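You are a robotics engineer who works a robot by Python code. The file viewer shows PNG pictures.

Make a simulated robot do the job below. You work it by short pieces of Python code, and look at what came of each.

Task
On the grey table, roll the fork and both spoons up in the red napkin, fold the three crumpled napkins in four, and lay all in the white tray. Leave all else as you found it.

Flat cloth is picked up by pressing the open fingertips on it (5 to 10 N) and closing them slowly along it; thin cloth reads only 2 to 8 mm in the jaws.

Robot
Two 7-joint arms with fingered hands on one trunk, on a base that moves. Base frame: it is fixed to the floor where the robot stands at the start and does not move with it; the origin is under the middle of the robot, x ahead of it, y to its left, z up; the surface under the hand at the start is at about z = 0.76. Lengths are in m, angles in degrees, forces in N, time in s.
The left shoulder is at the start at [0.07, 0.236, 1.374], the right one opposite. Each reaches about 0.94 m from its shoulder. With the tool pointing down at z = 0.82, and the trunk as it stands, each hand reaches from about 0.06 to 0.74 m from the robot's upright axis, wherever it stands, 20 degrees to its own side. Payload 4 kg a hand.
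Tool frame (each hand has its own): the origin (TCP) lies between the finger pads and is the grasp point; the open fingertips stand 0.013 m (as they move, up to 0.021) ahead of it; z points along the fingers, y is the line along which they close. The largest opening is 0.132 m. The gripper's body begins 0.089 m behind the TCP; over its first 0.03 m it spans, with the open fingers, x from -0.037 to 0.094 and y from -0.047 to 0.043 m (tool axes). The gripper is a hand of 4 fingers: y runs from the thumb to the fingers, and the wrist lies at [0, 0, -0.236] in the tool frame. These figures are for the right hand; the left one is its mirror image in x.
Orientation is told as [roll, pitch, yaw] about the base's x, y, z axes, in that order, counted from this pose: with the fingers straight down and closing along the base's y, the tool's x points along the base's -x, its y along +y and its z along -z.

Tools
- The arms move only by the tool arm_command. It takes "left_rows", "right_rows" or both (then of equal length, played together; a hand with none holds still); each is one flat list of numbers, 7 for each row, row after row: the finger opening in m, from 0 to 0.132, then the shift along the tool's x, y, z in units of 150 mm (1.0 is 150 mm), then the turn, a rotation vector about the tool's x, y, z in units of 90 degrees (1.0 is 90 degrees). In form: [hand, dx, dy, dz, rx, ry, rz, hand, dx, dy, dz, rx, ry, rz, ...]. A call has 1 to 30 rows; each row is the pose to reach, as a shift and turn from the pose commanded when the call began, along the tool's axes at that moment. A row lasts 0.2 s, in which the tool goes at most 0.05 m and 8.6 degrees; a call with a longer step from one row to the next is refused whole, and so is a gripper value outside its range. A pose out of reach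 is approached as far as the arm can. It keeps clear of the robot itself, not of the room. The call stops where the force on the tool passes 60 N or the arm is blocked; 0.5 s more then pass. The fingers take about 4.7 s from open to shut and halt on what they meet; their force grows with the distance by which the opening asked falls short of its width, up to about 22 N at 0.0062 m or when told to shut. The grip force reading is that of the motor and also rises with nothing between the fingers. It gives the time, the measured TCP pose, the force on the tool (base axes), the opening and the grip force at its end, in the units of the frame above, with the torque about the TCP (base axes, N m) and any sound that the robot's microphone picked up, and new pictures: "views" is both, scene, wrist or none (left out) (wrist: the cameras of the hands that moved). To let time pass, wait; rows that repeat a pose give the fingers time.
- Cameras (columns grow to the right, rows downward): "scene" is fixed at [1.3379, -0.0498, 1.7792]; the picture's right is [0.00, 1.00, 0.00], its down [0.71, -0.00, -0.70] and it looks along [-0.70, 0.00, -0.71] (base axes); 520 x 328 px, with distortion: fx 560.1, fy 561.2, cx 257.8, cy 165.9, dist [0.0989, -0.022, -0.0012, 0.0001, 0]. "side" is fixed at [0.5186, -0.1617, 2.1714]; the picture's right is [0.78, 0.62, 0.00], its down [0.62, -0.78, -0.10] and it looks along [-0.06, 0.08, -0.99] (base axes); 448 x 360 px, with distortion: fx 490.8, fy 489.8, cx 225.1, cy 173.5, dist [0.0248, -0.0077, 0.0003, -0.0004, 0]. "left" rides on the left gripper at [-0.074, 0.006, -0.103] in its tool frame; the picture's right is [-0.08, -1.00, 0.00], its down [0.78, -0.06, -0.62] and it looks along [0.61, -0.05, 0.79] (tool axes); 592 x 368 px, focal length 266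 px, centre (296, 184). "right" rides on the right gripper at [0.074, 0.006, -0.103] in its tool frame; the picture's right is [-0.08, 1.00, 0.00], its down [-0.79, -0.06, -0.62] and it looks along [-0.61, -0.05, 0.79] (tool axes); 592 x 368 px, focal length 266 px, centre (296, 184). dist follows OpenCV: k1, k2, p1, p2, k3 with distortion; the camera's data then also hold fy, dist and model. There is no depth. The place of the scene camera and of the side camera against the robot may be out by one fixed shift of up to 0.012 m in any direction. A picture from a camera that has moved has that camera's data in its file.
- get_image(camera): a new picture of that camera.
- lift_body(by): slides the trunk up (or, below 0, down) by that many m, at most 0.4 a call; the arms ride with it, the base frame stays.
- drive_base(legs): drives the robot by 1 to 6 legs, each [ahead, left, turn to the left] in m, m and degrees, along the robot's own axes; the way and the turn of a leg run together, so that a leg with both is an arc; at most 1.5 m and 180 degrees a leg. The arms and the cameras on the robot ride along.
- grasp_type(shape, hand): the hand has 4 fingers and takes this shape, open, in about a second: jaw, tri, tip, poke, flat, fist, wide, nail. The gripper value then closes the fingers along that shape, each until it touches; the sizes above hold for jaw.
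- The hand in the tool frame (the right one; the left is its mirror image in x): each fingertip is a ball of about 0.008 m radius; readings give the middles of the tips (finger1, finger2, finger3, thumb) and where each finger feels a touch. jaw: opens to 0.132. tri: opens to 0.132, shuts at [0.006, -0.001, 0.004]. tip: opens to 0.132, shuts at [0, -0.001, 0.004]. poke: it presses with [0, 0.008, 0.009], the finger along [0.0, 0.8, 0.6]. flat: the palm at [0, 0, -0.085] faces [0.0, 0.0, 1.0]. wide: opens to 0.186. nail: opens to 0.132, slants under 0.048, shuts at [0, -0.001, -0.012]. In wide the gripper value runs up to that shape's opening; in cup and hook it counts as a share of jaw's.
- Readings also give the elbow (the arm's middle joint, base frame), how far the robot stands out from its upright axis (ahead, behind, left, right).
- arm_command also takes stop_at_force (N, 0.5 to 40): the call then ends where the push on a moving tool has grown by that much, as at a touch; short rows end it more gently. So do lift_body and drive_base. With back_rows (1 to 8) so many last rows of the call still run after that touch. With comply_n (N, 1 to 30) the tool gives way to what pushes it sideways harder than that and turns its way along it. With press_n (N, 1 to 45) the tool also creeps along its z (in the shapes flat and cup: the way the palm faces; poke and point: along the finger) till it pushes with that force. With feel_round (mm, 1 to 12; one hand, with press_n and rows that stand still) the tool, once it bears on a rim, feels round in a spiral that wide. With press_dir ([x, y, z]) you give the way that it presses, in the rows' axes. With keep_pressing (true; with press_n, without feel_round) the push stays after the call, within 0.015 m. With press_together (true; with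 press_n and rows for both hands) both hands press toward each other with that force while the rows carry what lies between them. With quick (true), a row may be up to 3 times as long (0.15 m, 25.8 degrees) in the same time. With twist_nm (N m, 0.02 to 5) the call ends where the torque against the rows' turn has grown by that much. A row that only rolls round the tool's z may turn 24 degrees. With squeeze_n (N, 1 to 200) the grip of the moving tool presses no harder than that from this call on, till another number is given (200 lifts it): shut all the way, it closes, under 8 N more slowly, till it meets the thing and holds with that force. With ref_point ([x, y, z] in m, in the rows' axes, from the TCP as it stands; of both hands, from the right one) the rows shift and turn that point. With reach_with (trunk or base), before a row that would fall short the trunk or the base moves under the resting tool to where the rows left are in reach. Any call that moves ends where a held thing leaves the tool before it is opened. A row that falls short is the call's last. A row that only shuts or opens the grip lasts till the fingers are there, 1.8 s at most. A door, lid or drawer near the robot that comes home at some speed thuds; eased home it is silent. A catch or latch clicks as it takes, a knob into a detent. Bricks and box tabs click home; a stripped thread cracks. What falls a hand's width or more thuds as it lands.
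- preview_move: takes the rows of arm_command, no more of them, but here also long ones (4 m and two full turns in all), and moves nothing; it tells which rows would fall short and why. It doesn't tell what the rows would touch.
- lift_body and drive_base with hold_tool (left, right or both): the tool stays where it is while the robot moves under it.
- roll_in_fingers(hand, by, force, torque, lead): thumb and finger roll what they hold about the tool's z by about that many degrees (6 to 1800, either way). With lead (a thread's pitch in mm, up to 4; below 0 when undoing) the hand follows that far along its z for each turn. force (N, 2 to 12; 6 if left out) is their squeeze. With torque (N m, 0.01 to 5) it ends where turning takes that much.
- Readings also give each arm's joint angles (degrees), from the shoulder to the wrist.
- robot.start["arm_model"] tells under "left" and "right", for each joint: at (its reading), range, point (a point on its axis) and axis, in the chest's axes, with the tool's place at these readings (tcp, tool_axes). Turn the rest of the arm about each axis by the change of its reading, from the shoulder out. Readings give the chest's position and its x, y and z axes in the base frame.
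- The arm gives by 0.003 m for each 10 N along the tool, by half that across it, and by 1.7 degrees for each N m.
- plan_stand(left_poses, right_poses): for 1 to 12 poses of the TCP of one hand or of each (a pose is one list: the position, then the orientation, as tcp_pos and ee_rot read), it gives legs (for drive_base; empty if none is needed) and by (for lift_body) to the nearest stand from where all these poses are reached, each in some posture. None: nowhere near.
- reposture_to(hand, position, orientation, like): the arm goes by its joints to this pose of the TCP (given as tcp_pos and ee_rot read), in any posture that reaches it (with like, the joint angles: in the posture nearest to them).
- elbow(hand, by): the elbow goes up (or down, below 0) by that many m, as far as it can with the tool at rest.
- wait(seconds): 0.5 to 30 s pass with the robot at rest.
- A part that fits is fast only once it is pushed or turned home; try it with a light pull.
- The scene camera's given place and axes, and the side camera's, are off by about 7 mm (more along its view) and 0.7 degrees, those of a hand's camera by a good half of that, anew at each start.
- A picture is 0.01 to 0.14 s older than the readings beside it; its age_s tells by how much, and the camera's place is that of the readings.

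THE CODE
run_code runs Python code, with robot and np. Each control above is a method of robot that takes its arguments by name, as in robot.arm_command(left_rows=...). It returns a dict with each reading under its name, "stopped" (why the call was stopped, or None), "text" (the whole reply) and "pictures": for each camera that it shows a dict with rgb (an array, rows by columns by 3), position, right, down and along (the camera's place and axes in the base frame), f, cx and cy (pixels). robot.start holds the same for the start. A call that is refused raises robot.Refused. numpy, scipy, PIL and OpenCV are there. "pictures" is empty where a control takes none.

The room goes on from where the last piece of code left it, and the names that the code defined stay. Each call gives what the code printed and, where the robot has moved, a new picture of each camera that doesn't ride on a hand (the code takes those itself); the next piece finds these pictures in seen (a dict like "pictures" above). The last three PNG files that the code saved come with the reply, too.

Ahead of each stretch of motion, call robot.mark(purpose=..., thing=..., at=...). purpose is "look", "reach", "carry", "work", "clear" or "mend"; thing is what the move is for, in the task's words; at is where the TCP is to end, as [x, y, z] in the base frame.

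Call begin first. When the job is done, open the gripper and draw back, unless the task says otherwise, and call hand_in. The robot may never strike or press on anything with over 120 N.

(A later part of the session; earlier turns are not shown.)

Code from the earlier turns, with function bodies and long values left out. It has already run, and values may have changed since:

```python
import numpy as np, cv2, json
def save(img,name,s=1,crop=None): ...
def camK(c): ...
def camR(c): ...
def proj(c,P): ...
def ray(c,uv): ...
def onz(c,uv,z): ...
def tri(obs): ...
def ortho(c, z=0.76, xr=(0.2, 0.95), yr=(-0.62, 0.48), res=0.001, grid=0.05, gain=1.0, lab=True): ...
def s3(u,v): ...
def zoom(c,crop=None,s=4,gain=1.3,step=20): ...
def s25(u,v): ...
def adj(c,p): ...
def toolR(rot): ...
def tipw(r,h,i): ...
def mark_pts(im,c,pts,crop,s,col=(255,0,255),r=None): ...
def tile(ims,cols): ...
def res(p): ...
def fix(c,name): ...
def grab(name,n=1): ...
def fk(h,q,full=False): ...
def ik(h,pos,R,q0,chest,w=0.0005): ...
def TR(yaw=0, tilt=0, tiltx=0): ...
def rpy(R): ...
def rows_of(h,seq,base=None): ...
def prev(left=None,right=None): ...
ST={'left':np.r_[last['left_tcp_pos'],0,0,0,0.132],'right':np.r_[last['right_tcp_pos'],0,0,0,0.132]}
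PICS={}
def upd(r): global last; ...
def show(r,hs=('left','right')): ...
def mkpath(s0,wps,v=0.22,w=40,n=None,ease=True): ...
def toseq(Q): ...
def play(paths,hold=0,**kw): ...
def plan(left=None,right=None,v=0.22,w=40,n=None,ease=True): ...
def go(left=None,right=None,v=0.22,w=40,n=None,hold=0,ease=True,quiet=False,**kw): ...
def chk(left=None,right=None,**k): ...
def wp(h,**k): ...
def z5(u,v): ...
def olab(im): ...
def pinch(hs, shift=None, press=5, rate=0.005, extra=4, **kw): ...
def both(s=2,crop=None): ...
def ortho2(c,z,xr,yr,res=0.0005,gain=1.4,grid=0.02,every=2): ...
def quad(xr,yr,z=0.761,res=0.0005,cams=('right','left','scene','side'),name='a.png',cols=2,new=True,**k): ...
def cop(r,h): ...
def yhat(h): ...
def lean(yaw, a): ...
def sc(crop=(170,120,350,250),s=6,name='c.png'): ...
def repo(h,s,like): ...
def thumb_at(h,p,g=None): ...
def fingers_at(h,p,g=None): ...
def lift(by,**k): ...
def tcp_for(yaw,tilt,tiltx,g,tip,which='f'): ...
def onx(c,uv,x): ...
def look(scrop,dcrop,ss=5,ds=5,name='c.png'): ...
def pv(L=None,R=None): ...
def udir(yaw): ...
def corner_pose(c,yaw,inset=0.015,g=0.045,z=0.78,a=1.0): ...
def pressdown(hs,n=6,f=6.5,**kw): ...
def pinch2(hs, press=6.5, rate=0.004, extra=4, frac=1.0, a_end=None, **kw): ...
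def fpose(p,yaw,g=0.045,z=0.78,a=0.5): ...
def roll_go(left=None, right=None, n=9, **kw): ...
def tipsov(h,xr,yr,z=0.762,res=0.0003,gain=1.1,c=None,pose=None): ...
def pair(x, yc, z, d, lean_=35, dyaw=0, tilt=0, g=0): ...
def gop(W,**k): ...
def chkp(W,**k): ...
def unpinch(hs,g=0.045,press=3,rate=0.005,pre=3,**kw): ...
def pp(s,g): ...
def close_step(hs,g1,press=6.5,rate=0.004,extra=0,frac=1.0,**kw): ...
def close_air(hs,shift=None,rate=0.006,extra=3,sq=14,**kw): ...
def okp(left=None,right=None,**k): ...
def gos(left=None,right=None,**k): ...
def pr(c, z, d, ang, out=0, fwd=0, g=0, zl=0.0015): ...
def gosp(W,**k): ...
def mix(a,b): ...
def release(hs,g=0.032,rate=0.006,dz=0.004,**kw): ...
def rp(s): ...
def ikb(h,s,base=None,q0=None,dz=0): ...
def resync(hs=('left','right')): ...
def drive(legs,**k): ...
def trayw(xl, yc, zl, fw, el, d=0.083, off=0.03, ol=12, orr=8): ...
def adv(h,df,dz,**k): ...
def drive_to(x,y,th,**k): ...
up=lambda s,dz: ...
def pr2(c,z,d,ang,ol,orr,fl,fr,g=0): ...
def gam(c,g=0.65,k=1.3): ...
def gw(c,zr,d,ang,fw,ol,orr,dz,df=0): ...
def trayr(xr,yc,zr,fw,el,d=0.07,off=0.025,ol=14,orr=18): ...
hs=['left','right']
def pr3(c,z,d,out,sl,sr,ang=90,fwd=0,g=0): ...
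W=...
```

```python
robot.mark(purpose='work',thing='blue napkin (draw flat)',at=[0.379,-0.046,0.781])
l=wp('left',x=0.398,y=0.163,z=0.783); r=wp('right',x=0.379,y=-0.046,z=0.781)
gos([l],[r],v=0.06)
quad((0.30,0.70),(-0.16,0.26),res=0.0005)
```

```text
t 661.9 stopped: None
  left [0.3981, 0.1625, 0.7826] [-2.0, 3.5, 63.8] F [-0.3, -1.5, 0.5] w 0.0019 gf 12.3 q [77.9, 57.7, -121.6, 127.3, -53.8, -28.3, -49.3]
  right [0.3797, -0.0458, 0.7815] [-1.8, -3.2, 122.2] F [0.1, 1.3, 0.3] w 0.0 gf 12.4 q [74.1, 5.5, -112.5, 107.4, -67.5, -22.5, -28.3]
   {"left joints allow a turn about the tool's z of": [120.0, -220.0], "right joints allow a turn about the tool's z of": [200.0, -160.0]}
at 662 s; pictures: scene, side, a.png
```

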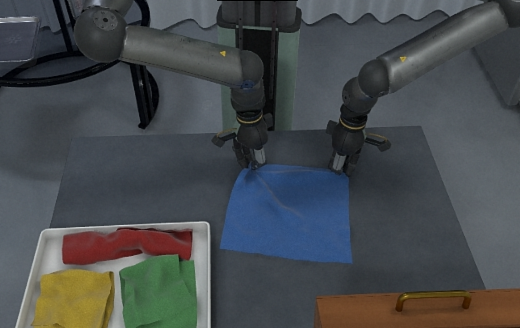

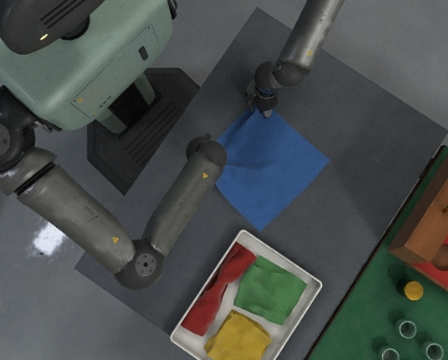

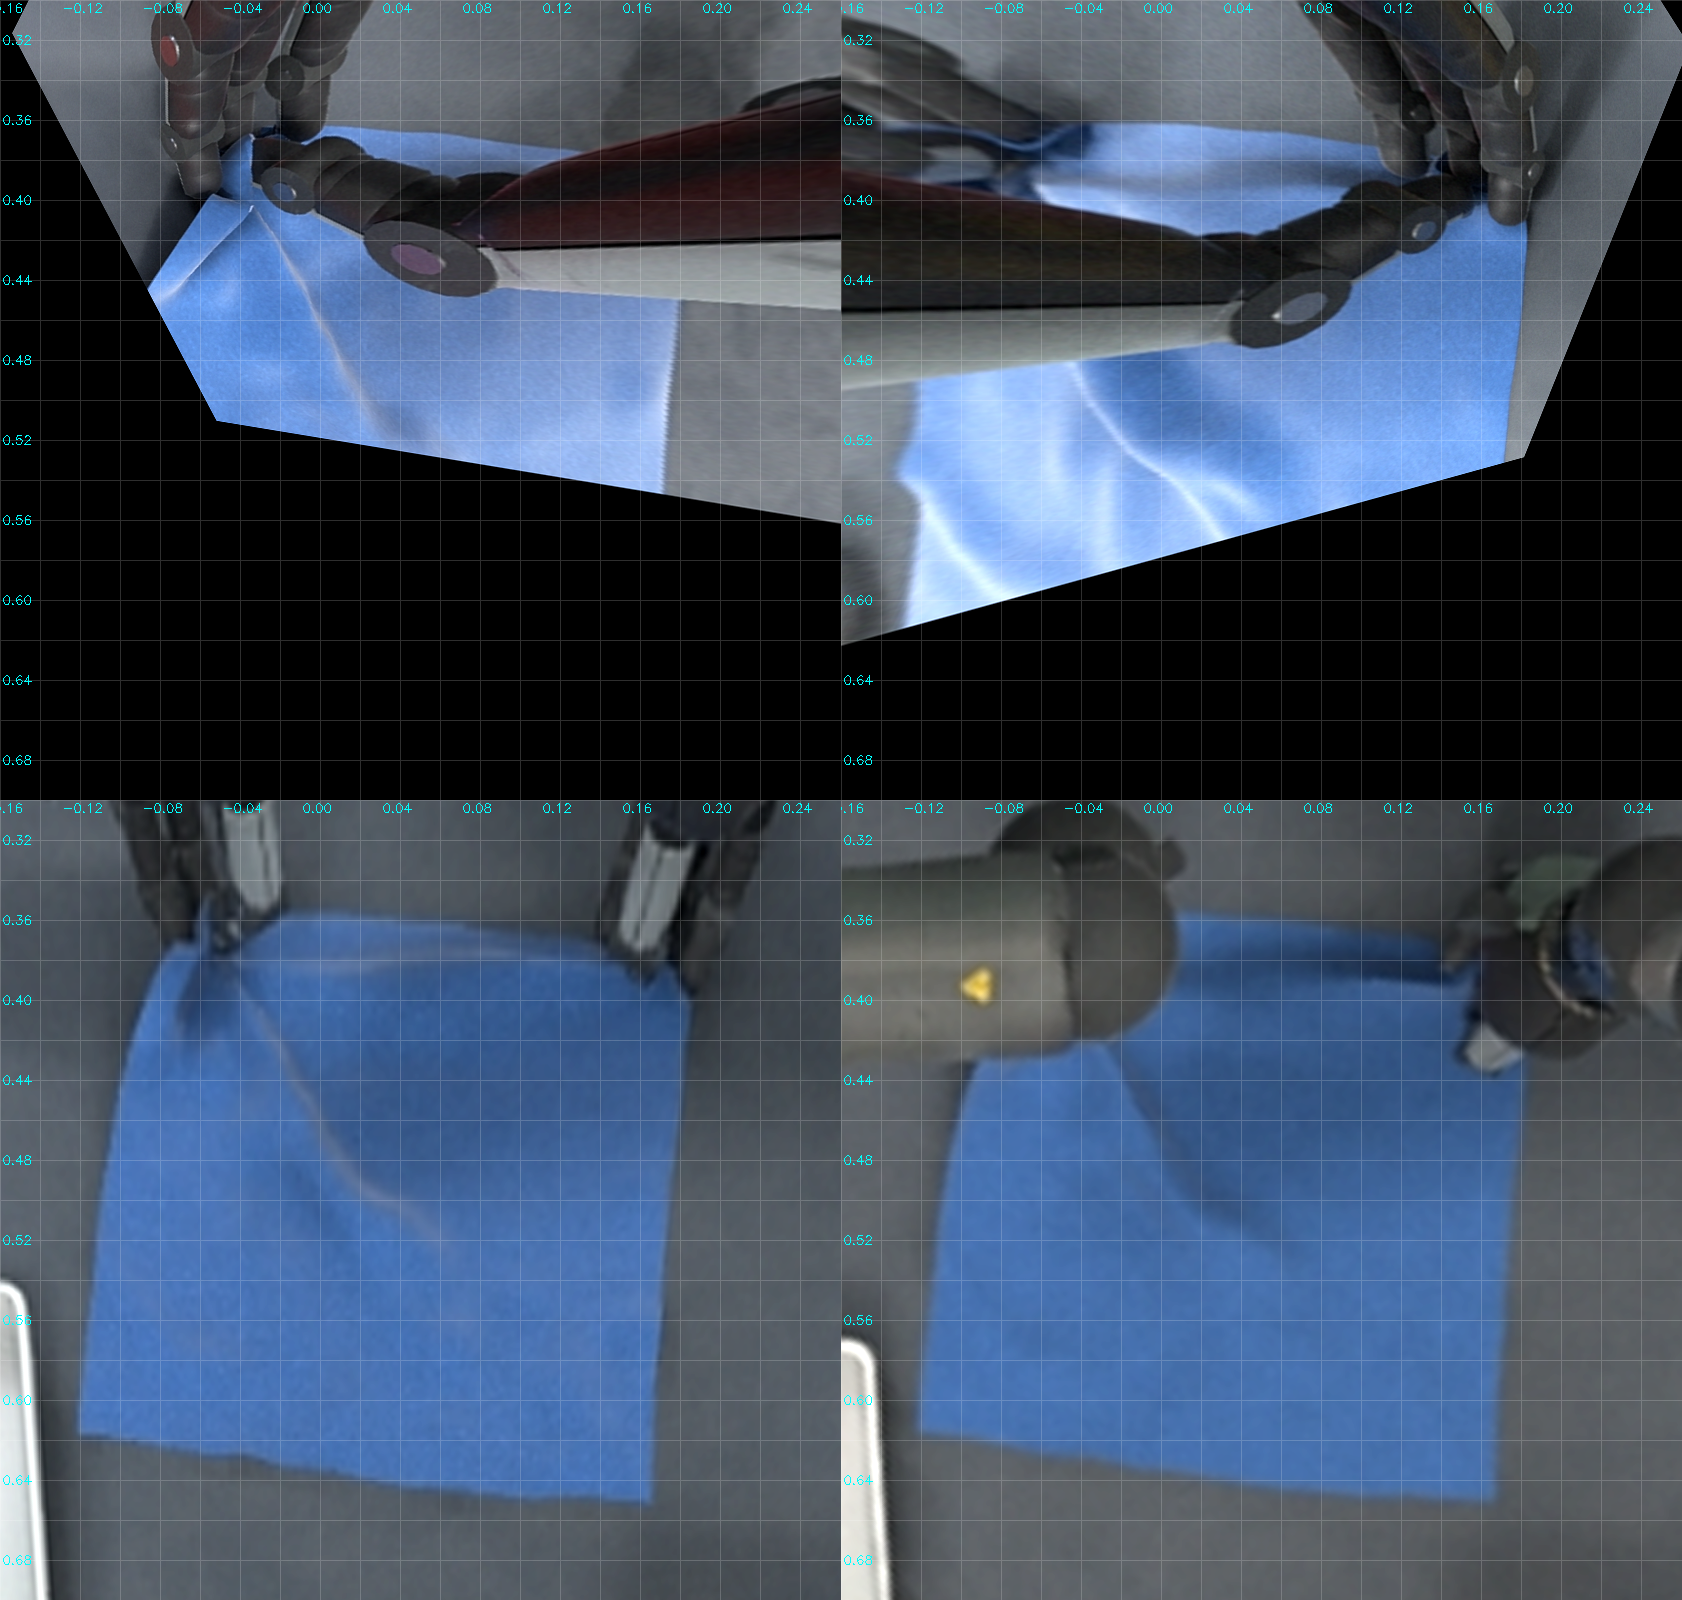

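```python
robot.mark(purpose='clear',thing='blue napkin corners',at=[0.365,-0.057,0.776])
l=wp('left',z=0.778); l[3:6]=lean(-318,1.0); r=wp('right',z=0.776); r[3:6]=lean(131,0.8)
gos([l],[r],v=0.06,w=30)
unpinch(hs,g=0.034,press=3,pre=2)
PICS['left']=grab('left');PICS['right']=grab('right'); both(3,(150,40,450,280))
```

```text
t 663.6 stopped: None
  left [0.3978, 0.1633, 0.7775] [1.1, -0.1, 42.0] F [-0.3, -1.6, 0.4] w 0.0018 gf 11.7 q [80.1, 50.7, -124.5, 125.8, -58.2, -28.3, -63.0]
  right [0.3789, -0.0459, 0.7762] [0.7, -0.3, 130.7] F [0.0, 1.4, 0.5] w 0.0 gf 12.2 q [74.8, 1.3, -114.0, 104.1, -69.9, -20.0, -34.4]
   {"left joints allow a turn about the tool's z of": [110.0, -240.0], "right joints allow a turn about the tool's z of": [210.0, -150.0]}
t 666.1 stopped: None
  left [0.3866, 0.1759, 0.775] [0.8, 0.3, 42.1] F [-0.3, -1.3, 1.6] w 0.0374 gf 0.0 q [79.4, 54.1, -125.4, 127.1, -56.4, -29.8, -66.1]
  right [0.3664, -0.0571, 0.7758] [0.9, 0.1, 131.1] F [-0.3, 1.2, 0.0] w 0.033 gf 0.1 q [74.7, 2.3, -114.8, 107.0, -70.5, -21.5, -32.8]
   {'left_touch': [None, None, None, [-0.0041, -0.0327, 0.0137]], "left joints allow a turn about the tool's z of": [110.0, -240.0], "right joints allow a turn about the tool's z of": [210.0, -150.0]}
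at 666 s; pictures: scene, side, a.png
```

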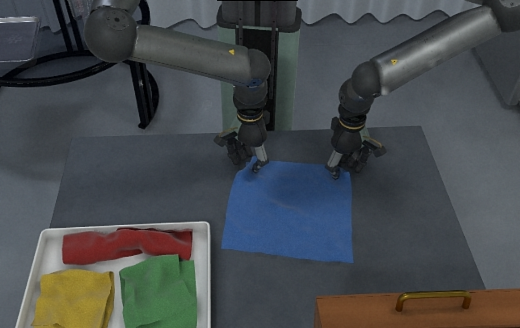

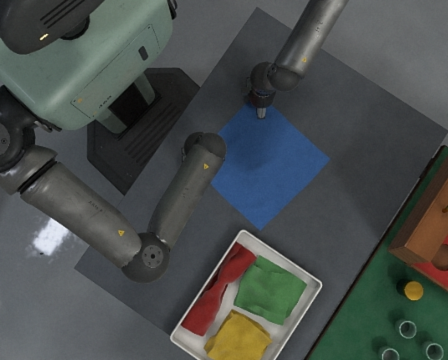

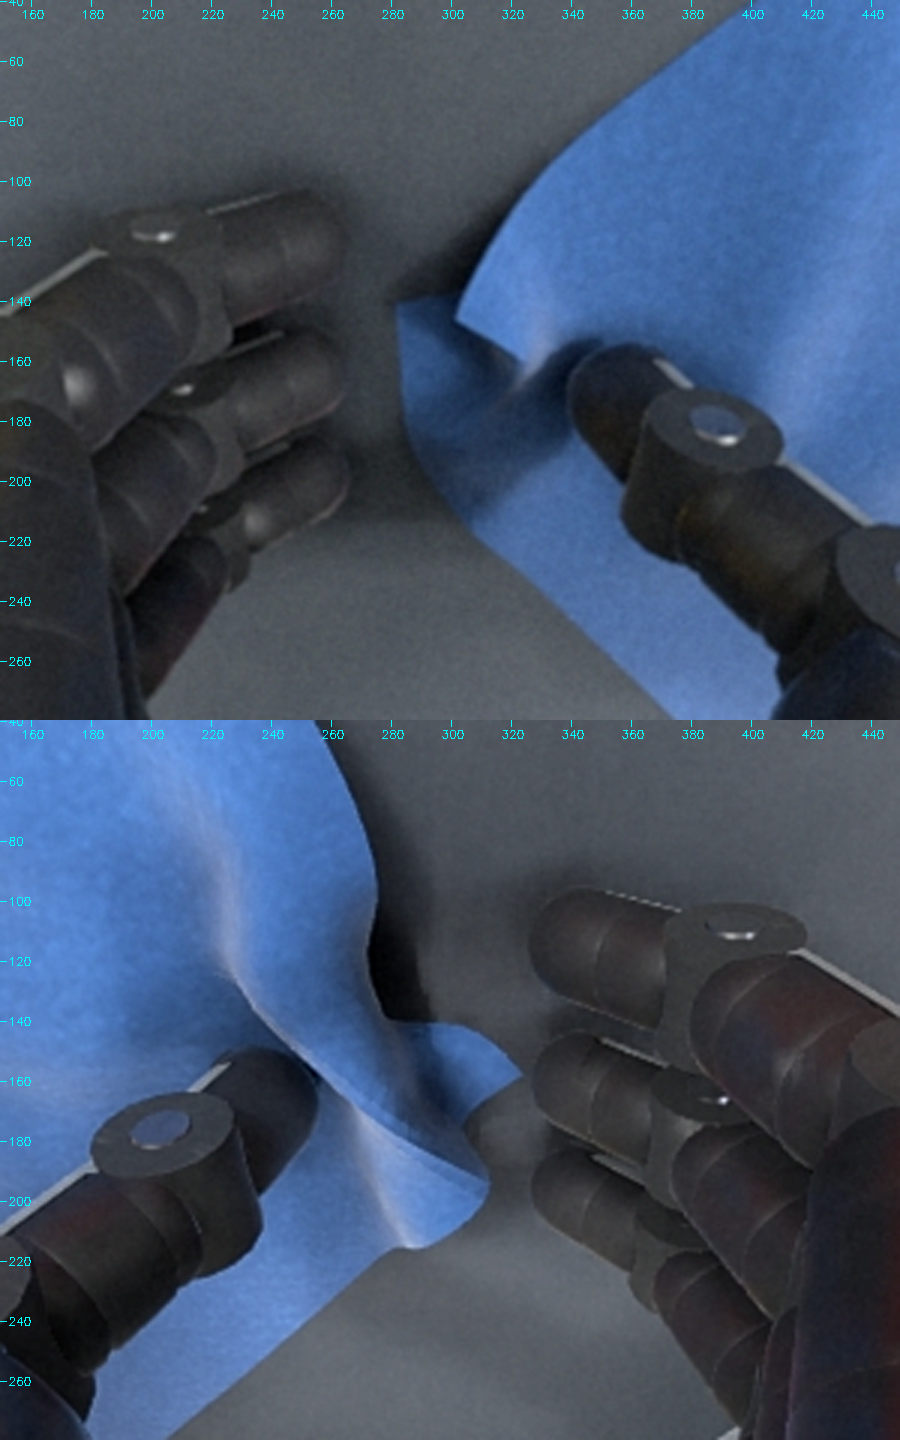

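```python
robot.mark(purpose='reach',thing='blue napkin middle line',at=[0.508,0.148,0.815])
Lm=np.r_[0.508,0.148,0.815,lean(84-360,0.5),0.05]; Rm=np.r_[0.482,-0.073,0.815,lean(84,0.5),0.05]
l1=wp('left',dz=0.03,g=0.037); r1=wp('right',dz=0.03,g=0.037)
l2=(l1+Lm)/2; l2[2]=0.825; r2=(r1+Rm)/2; r2[2]=0.825
gos([l1,l2,Lm],[r1,r2,Rm],v=0.16)
quad((0.30,0.70),(-0.16,0.26),res=0.0005)
```

```text
t 668.3 stopped: None
  left [0.5079, 0.1477, 0.8152] [0.2, -0.3, 83.9] F [-0.5, -1.4, 0.8] w 0.0493 gf 0.1 q [84.8, 47.5, -115.1, 113.2, -64.7, -14.5, -26.7]
  right [0.4819, -0.0727, 0.8151] [0.3, 0.0, 84.3] F [-0.4, 1.1, 0.1] w 0.0486 gf 0.0 q [82.5, 6.1, -111.1, 95.9, -68.9, -9.4, -1.0]
   {"left joints allow a turn about the tool's z of": [150.0, -200.0], "right joints allow a turn about the tool's z of": [180.0, -190.0]}
at 668 s; pictures: scene, side, a.png
```

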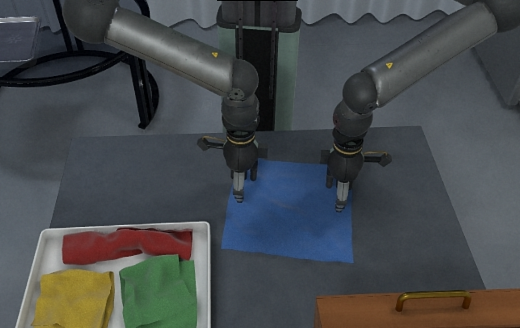

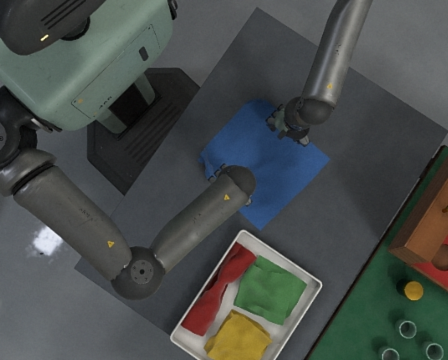

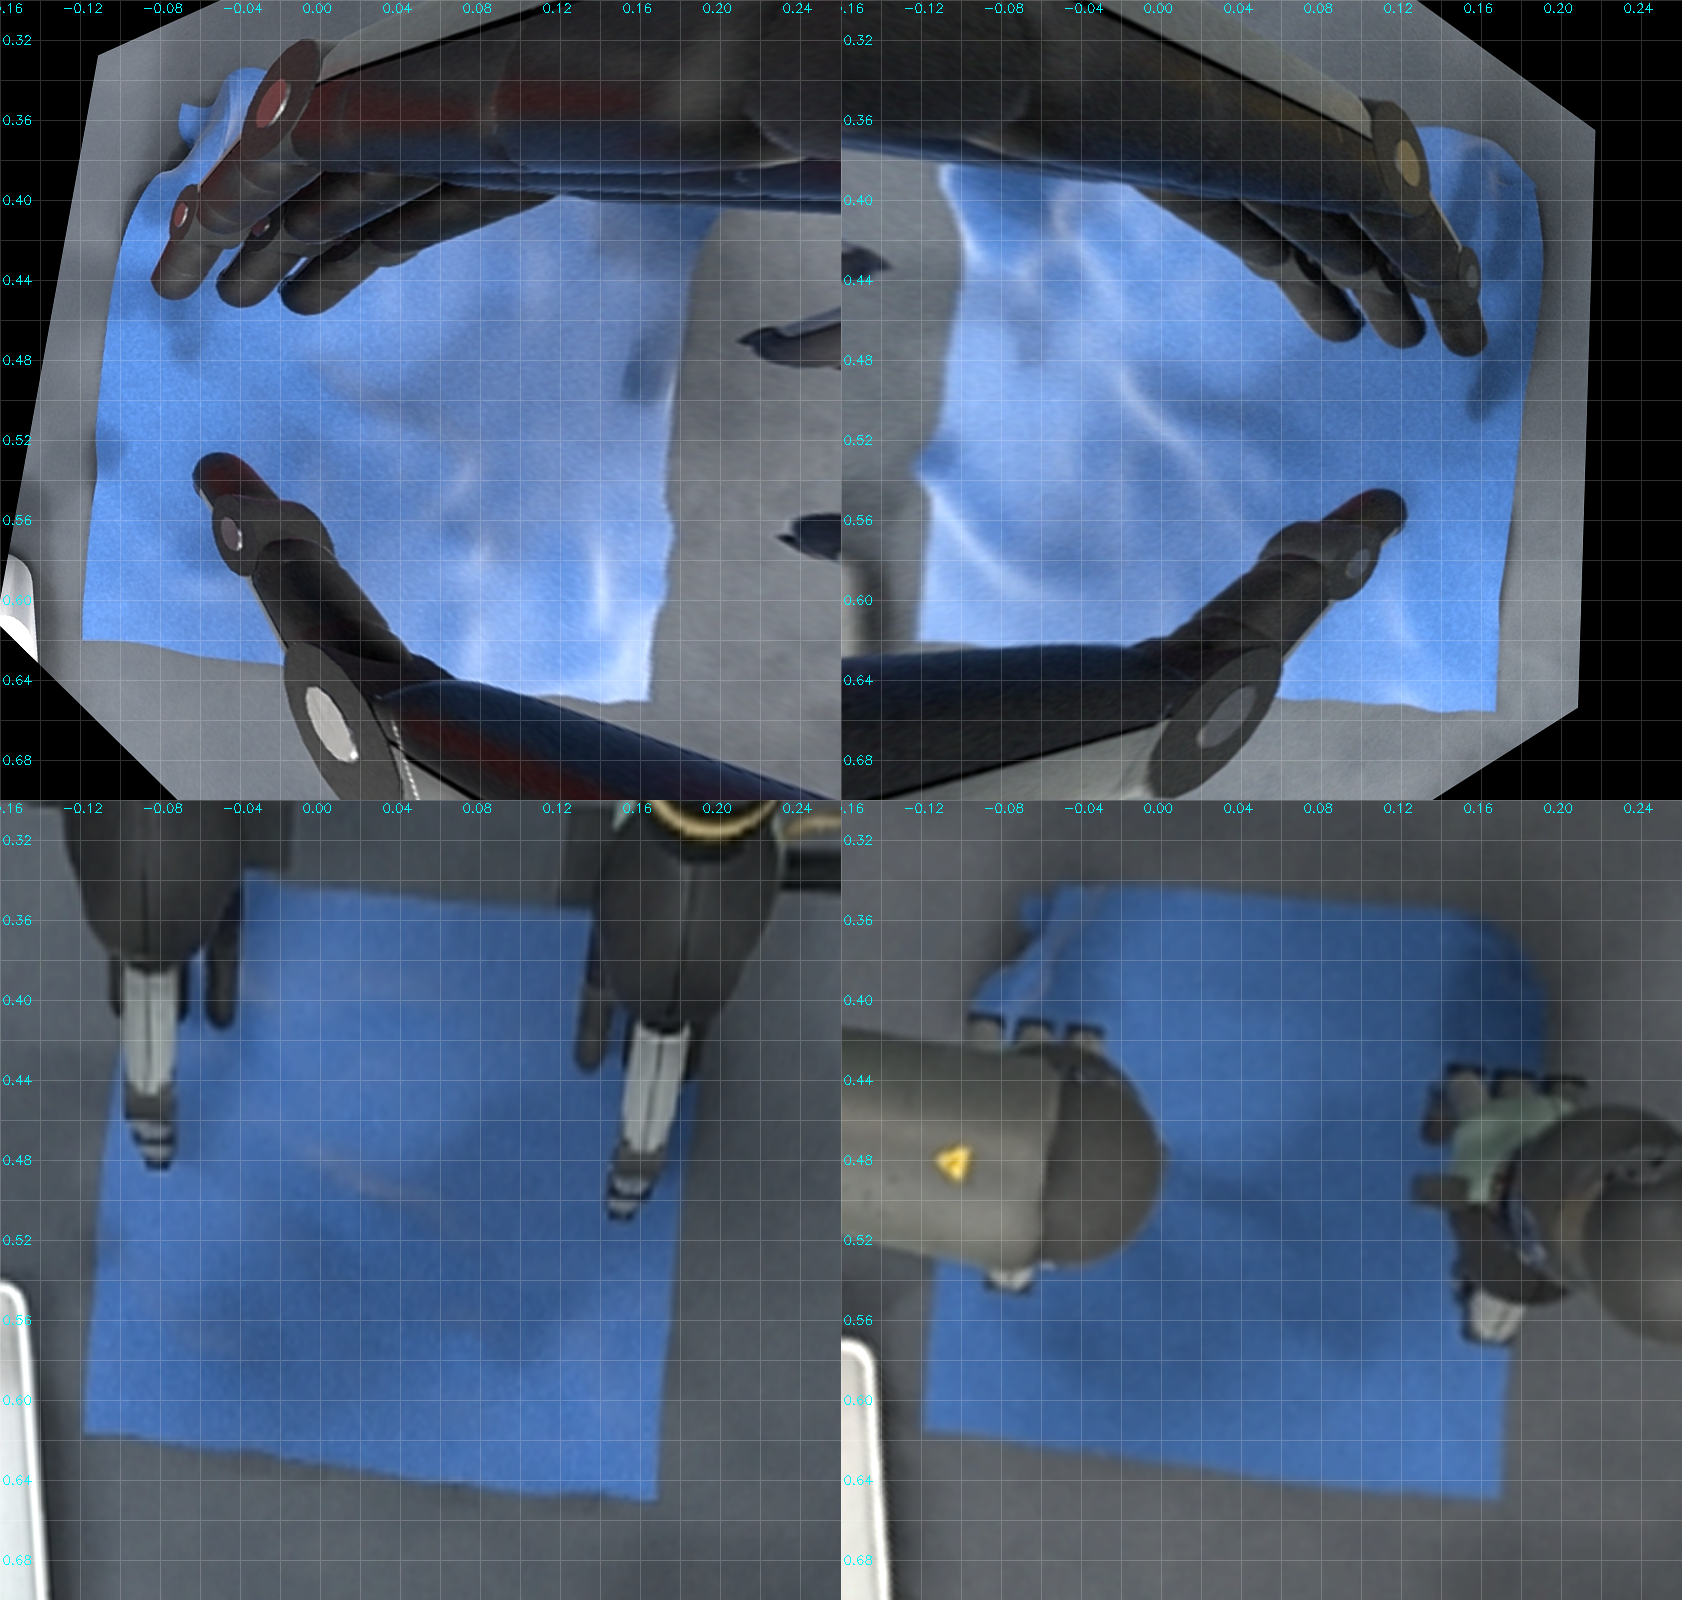

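```python
Lm=np.r_[0.510,0.152,0.782,lean(83-360,0.5),0.05]; Rm=np.r_[0.4785,-0.077,0.780,lean(83,0.5),0.05]
robot.mark(purpose='reach',thing='blue napkin middle line',at=list(Lm[:3]))
gos([Lm],[Rm],v=0.08)
robot.mark(purpose='work',thing='blue napkin (pinch up the first fold)',at=list(Lm[:3]))
pressdown(hs,5,7)
close_step(hs,0,press=7,extra=4)
PICS['left']=grab('left');PICS['right']=grab('right'); both(2)
quad((0.30,0.70),(-0.16,0.26),res=0.0005,cams=('scene','side'),name='b.png')
```

```text
t 669.6 stopped: None
  left [0.5091, 0.1525, 0.7812] [0.5, -0.2, 82.9] F [-0.2, -1.4, 0.6] w 0.0493 gf 0.1 q [81.0, 46.6, -116.2, 108.7, -60.8, -15.8, -31.6]
  right [0.478, -0.0771, 0.7797] [0.7, -0.2, 82.8] F [-0.2, 1.0, 0.1] w 0.0486 gf 0.0 q [78.9, 6.2, -113.2, 92.8, -65.9, -11.6, -2.6]
   {"left joints allow a turn about the tool's z of": [150.0, -210.0], "right joints allow a turn about the tool's z of": [180.0, -190.0]}
t 671.1 stopped: None
  left [0.5095, 0.1516, 0.7749] [0.4, 0.2, 82.9] F [-0.2, 0.1, 8.4] w 0.0496 gf 0.2 q [80.0, 46.4, -116.2, 107.6, -59.6, -15.9, -32.7]
  right [0.478, -0.0766, 0.7736] [0.4, 0.1, 83.1] F [-0.6, 0.7, 7.1] w 0.0493 gf 0.0 q [78.2, 5.5, -113.7, 91.6, -65.5, -12.1, -3.3]
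   {'left_mean force': [-0.17, -0.86, 3.74], 'right_mean force': [-0.53, 1.03, 4.02], "left joints allow a turn about the tool's z of": [150.0, -210.0], "right joints allow a turn about the tool's z of": [180.0, -190.0]}
left z 0.774 w 0.0051 gf 12.2 F [-1.  -0.7  7.6] Fy_tool 0.9 cop [-0.033  0.015] touch [] tipz [0.0025, 0.0043, 0.003, -0.0006]
right z 0.7721 w 0.0088 gf 11.9 F [-2.2  1.2  7.2] Fy_tool 2.3 cop [ 0.029 -0.01 ] touch [] tipz [0.0021, 0.0039, 0.0031, 0.0]
None []
at 675 s; pictures: scene, side, a.png, b.png
```

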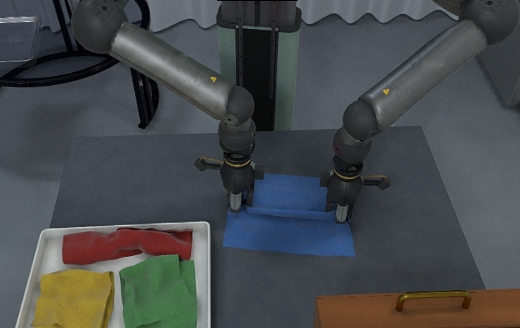

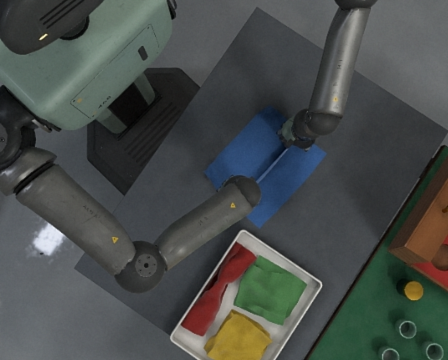

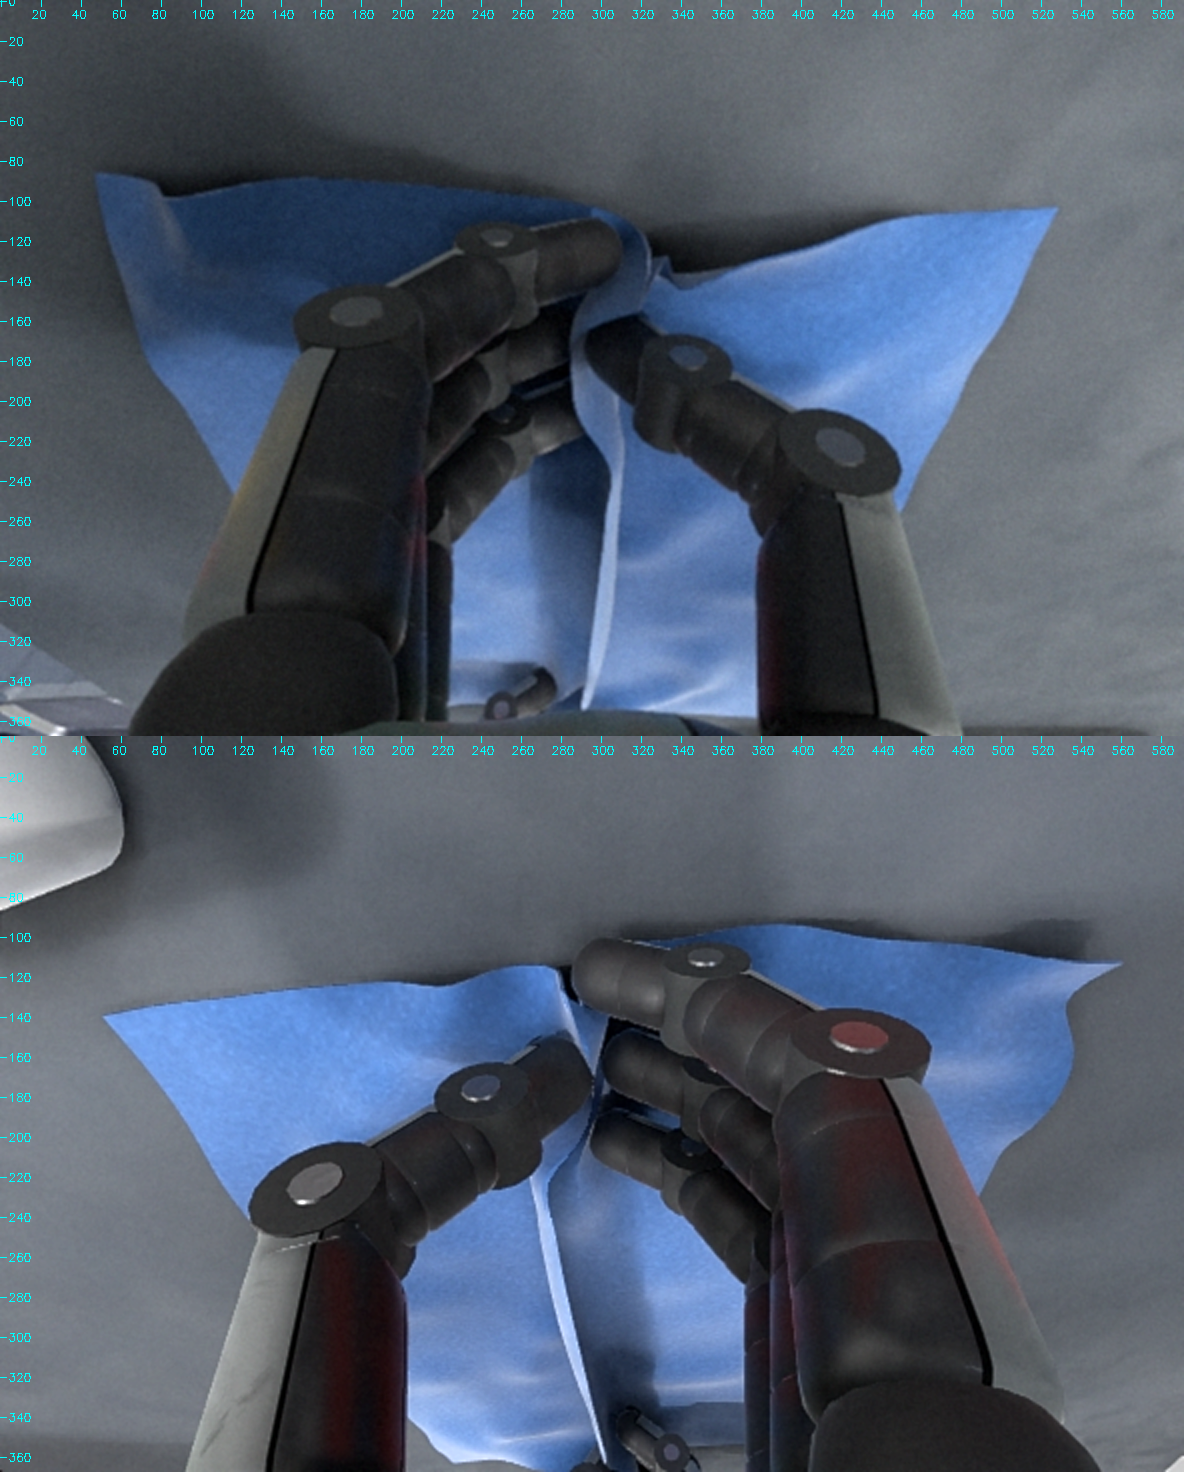

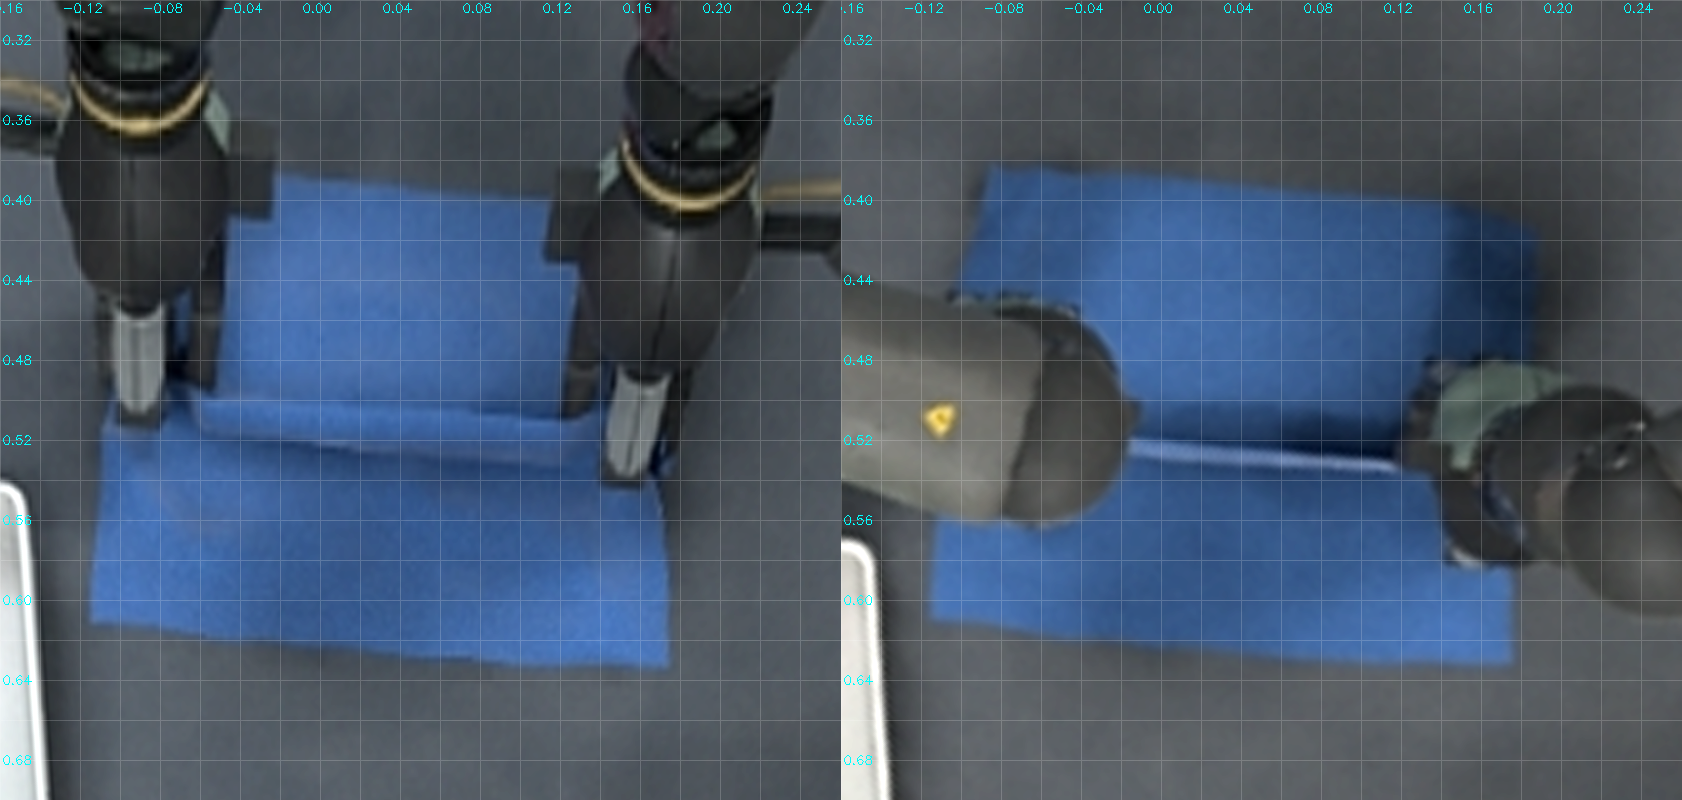

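```python
print(ST)
d0=float(np.linalg.norm(ST['left'][:2]-ST['right'][:2])); c0=(ST['left'][:2]+ST['right'][:2])/2; print(d0,c0)
robot.mark(purpose='work',thing='blue napkin (first fold)',at=[0.655,0.12,0.92])
W=[pr(c0,0.81,d0,82,1,0),pr(c0+[0.002,0.003],0.89,d0,83,5,0),pr2((0.53,0.06),0.94,d0,112,4,9,0,4),pr2((0.537,0.10),0.935,d0,148,0,6,0,13),pr2((0.54,0.135),0.918,d0,174,0,2,0,24)]
for w in W: print(ikb('left',w[0]),ikb('right',w[1]))
gosp(W,v=0.13)
PICS['right']=grab('right',2); PICS['left']=grab('left',2); both(2)
look((240,130,400,290),(230,90,360,230),5,5)
```

```text
{'left': array([ 5.34200000e-01,  1.48200000e-01,  7.74000000e-01, -2.77000000e+02,
        9.92546152e-01,  1.21869343e-01,  0.00000000e+00]), 'right': array([ 5.03000000e-01, -7.95000000e-02,  7.72100000e-01,  8.30000000e+01,
        7.94036921e-01,  9.74954747e-02,  0.00000000e+00])}
0.22982760930749813 [0.5186  0.03435]
(array([  84.,   46., -114.,  107.,  -63.,  -11.,  -34.]), np.float64(0.0), np.float64(0.0), array([0.44, 0.39, 1.25])) (array([  82.,    8., -111.,   92.,  -67.,   -9.,   -4.]), np.float64(0.0), np.float64(0.0), array([ 0.45, -0.34,  1.23]))
(array([  92.,   53., -109.,  114.,  -69.,   -4.,  -31.]), np.float64(0.0), np.float64(0.0), array([0.41, 0.42, 1.29])) (array([  89.,   13., -105.,  101.,  -70.,   -4.,   -1.]), np.float64(0.0), np.float64(0.0), array([ 0.44, -0.37,  1.28]))
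(array([  97.,   60., -107.,  129.,  -76.,   -4.,    6.]), np.float64(0.0), np.float64(0.0), array([0.38, 0.45, 1.31])) (array([  96.,    9., -106.,   89.,  -66.,    8.,  -37.]), np.float64(0.0), np.float64(0.0), array([ 0.45, -0.35,  1.32]))
(array([  97.,   57., -108.,  137.,  -79.,   -6.,   53.]), np.float64(0.0001), np.float64(0.0), array([0.4 , 0.43, 1.31])) (array([ 100.,   -8., -120.,   69.,  -49.,   22.,  -70.]), np.float64(0.0), np.float64(0.0), array([ 0.45, -0.25,  1.34]))
(array([  94.,   54., -109.,  138.,  -78.,  -10.,   82.]), np.float64(0.0001), np.float64(0.0), array([0.41, 0.42, 1.3 ])) (array([  98.,  -18., -133.,   55.,  -26.,   33.,  -84.]), np.float64(0.0001), np.float64(0.0), array([ 0.44, -0.19,  1.32]))
t 680.0 stopped: None
  left [0.4264, 0.1482, 0.9168] [-0.1, -0.1, 173.8] F [0.1, -1.3, 0.5] w 0.0003 gf 11.7 q [99.0, 53.4, -115.1, 138.7, -74.2, -9.8, 82.6]
  right [0.6546, 0.121, 0.9156] [-24.1, -2.0, 174.0] F [-0.3, 1.1, -0.1] w 0.001 gf 12.0 q [92.6, -15.4, -118.3, 52.7, -42.6, 26.7, -98.5]
   {"left joints allow a turn about the tool's z of": [250.0, -90.0], "right joints allow a turn about the tool's z of": [320.0, -100.0]}
at 680 s; pictures: scene, side, a.png, c.png
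```

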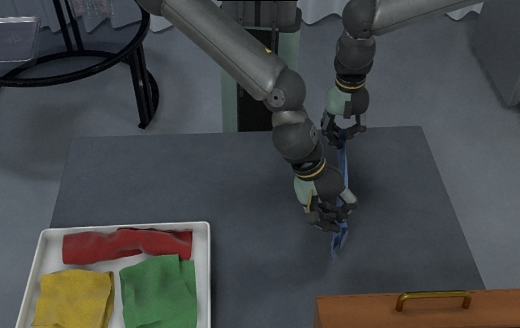

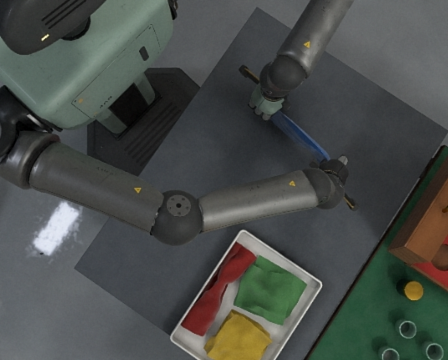

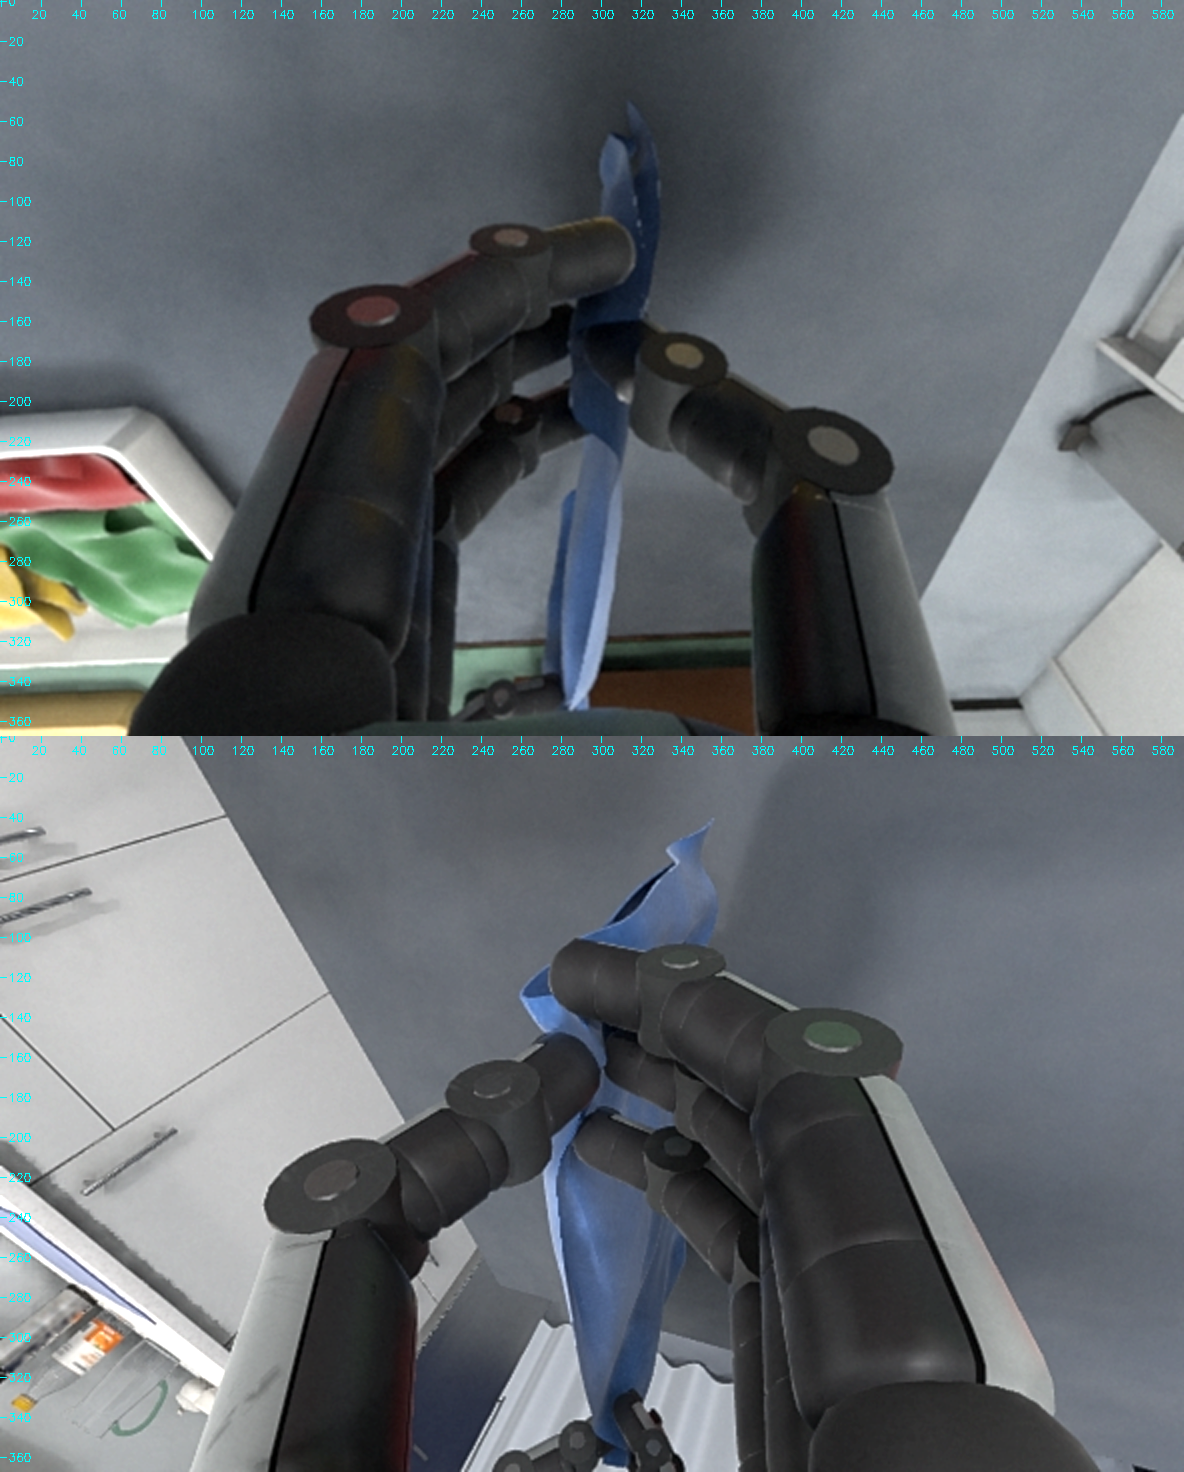

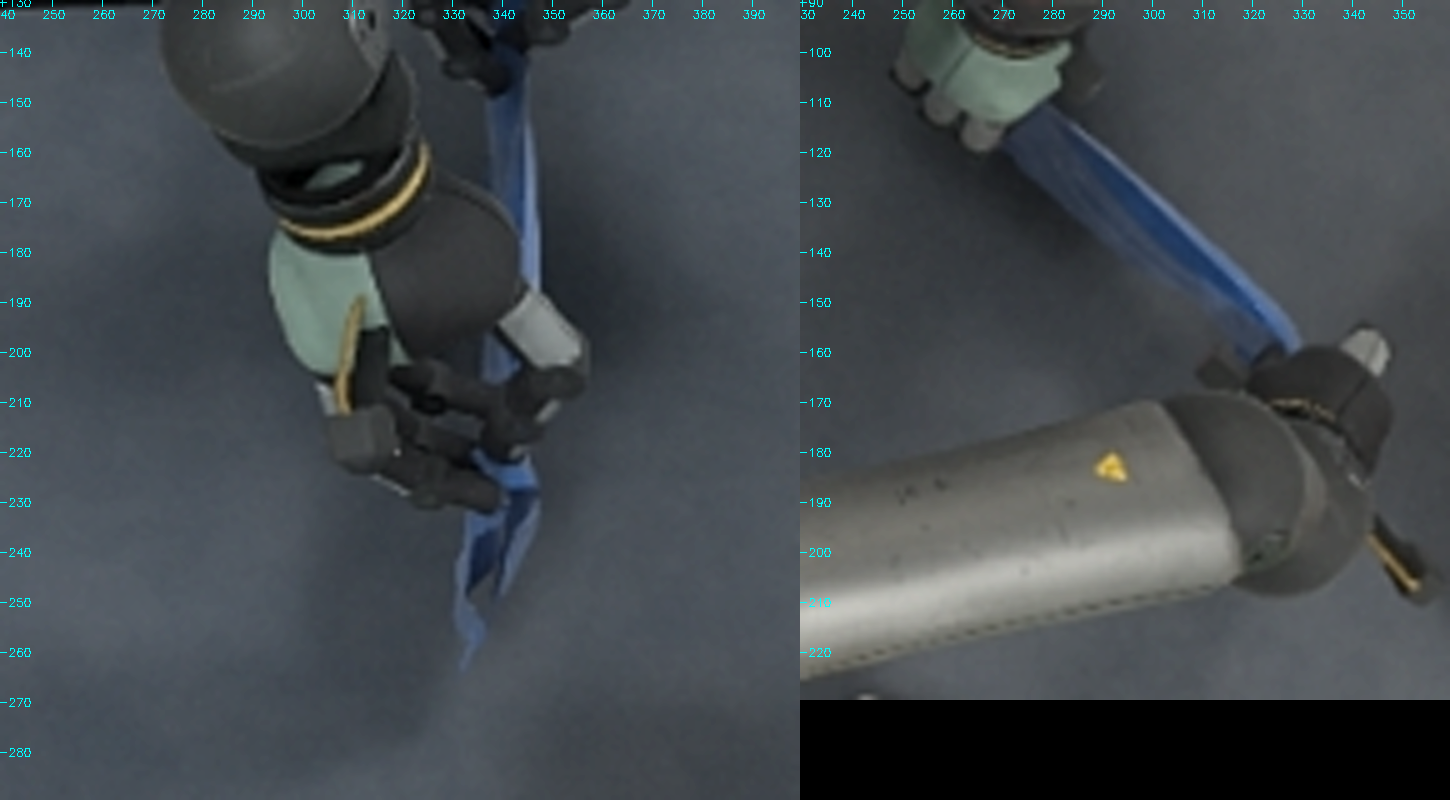

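```python
L=PICS['left']=grab('left',4);R=PICS['right']=grab('right',4);S=PICS['scene'];D=PICS['side']
save(np.hstack([zoom(L,(270,30,350,130),8,1.6,10),zoom(R,(290,25,370,125),8,1.2,10)]),'a.png')
for o in [[(R,(357,41)),(S,(332,263))],[(R,(333,57)),(S,(339,250))],[(R,(333,57)),(S,(337,257))],[(R,(322,68)),(S,(339,250))]]:
    p,e=tri(o); print(p.round(3),np.round(e,4))
for px in [(313,50),(303,67)]: print(px,[onz(L,px,z)[0].round(3).tolist() for z in (0.77,0.79,0.81,0.83)])
for px in [(332,263),(339,250)]: print(px,[onz(S,px,z)[0].round(3).tolist() for z in (0.77,0.79,0.81,0.83)])
sc((310,205,370,275),14,'c.png');
```

```text
[0.688 0.114 0.815] [0.0007 0.0007]
[0.689 0.12  0.858] [0.0031 0.0031]
[0.685 0.124 0.832] [0.0021 0.0021]
[0.685 0.124 0.855] [0.0009 0.0009]
(313, 50) [[0.402, 0.164, 0.77], [0.398, 0.162, 0.79], [0.394, 0.161, 0.81], [0.39, 0.16, 0.83]]
(303, 67) [[0.416, 0.155, 0.77], [0.411, 0.154, 0.79], [0.405, 0.154, 0.81], [0.4, 0.154, 0.83]]
(332, 263) [[0.658, 0.121, 0.77], [0.672, 0.118, 0.79], [0.685, 0.114, 0.81], [0.699, 0.111, 0.83]]
(339, 250) [[0.624, 0.139, 0.77], [0.639, 0.136, 0.79], [0.653, 0.132, 0.81], [0.667, 0.128, 0.83]]
at 680 s; pictures: a.png, c.png
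```

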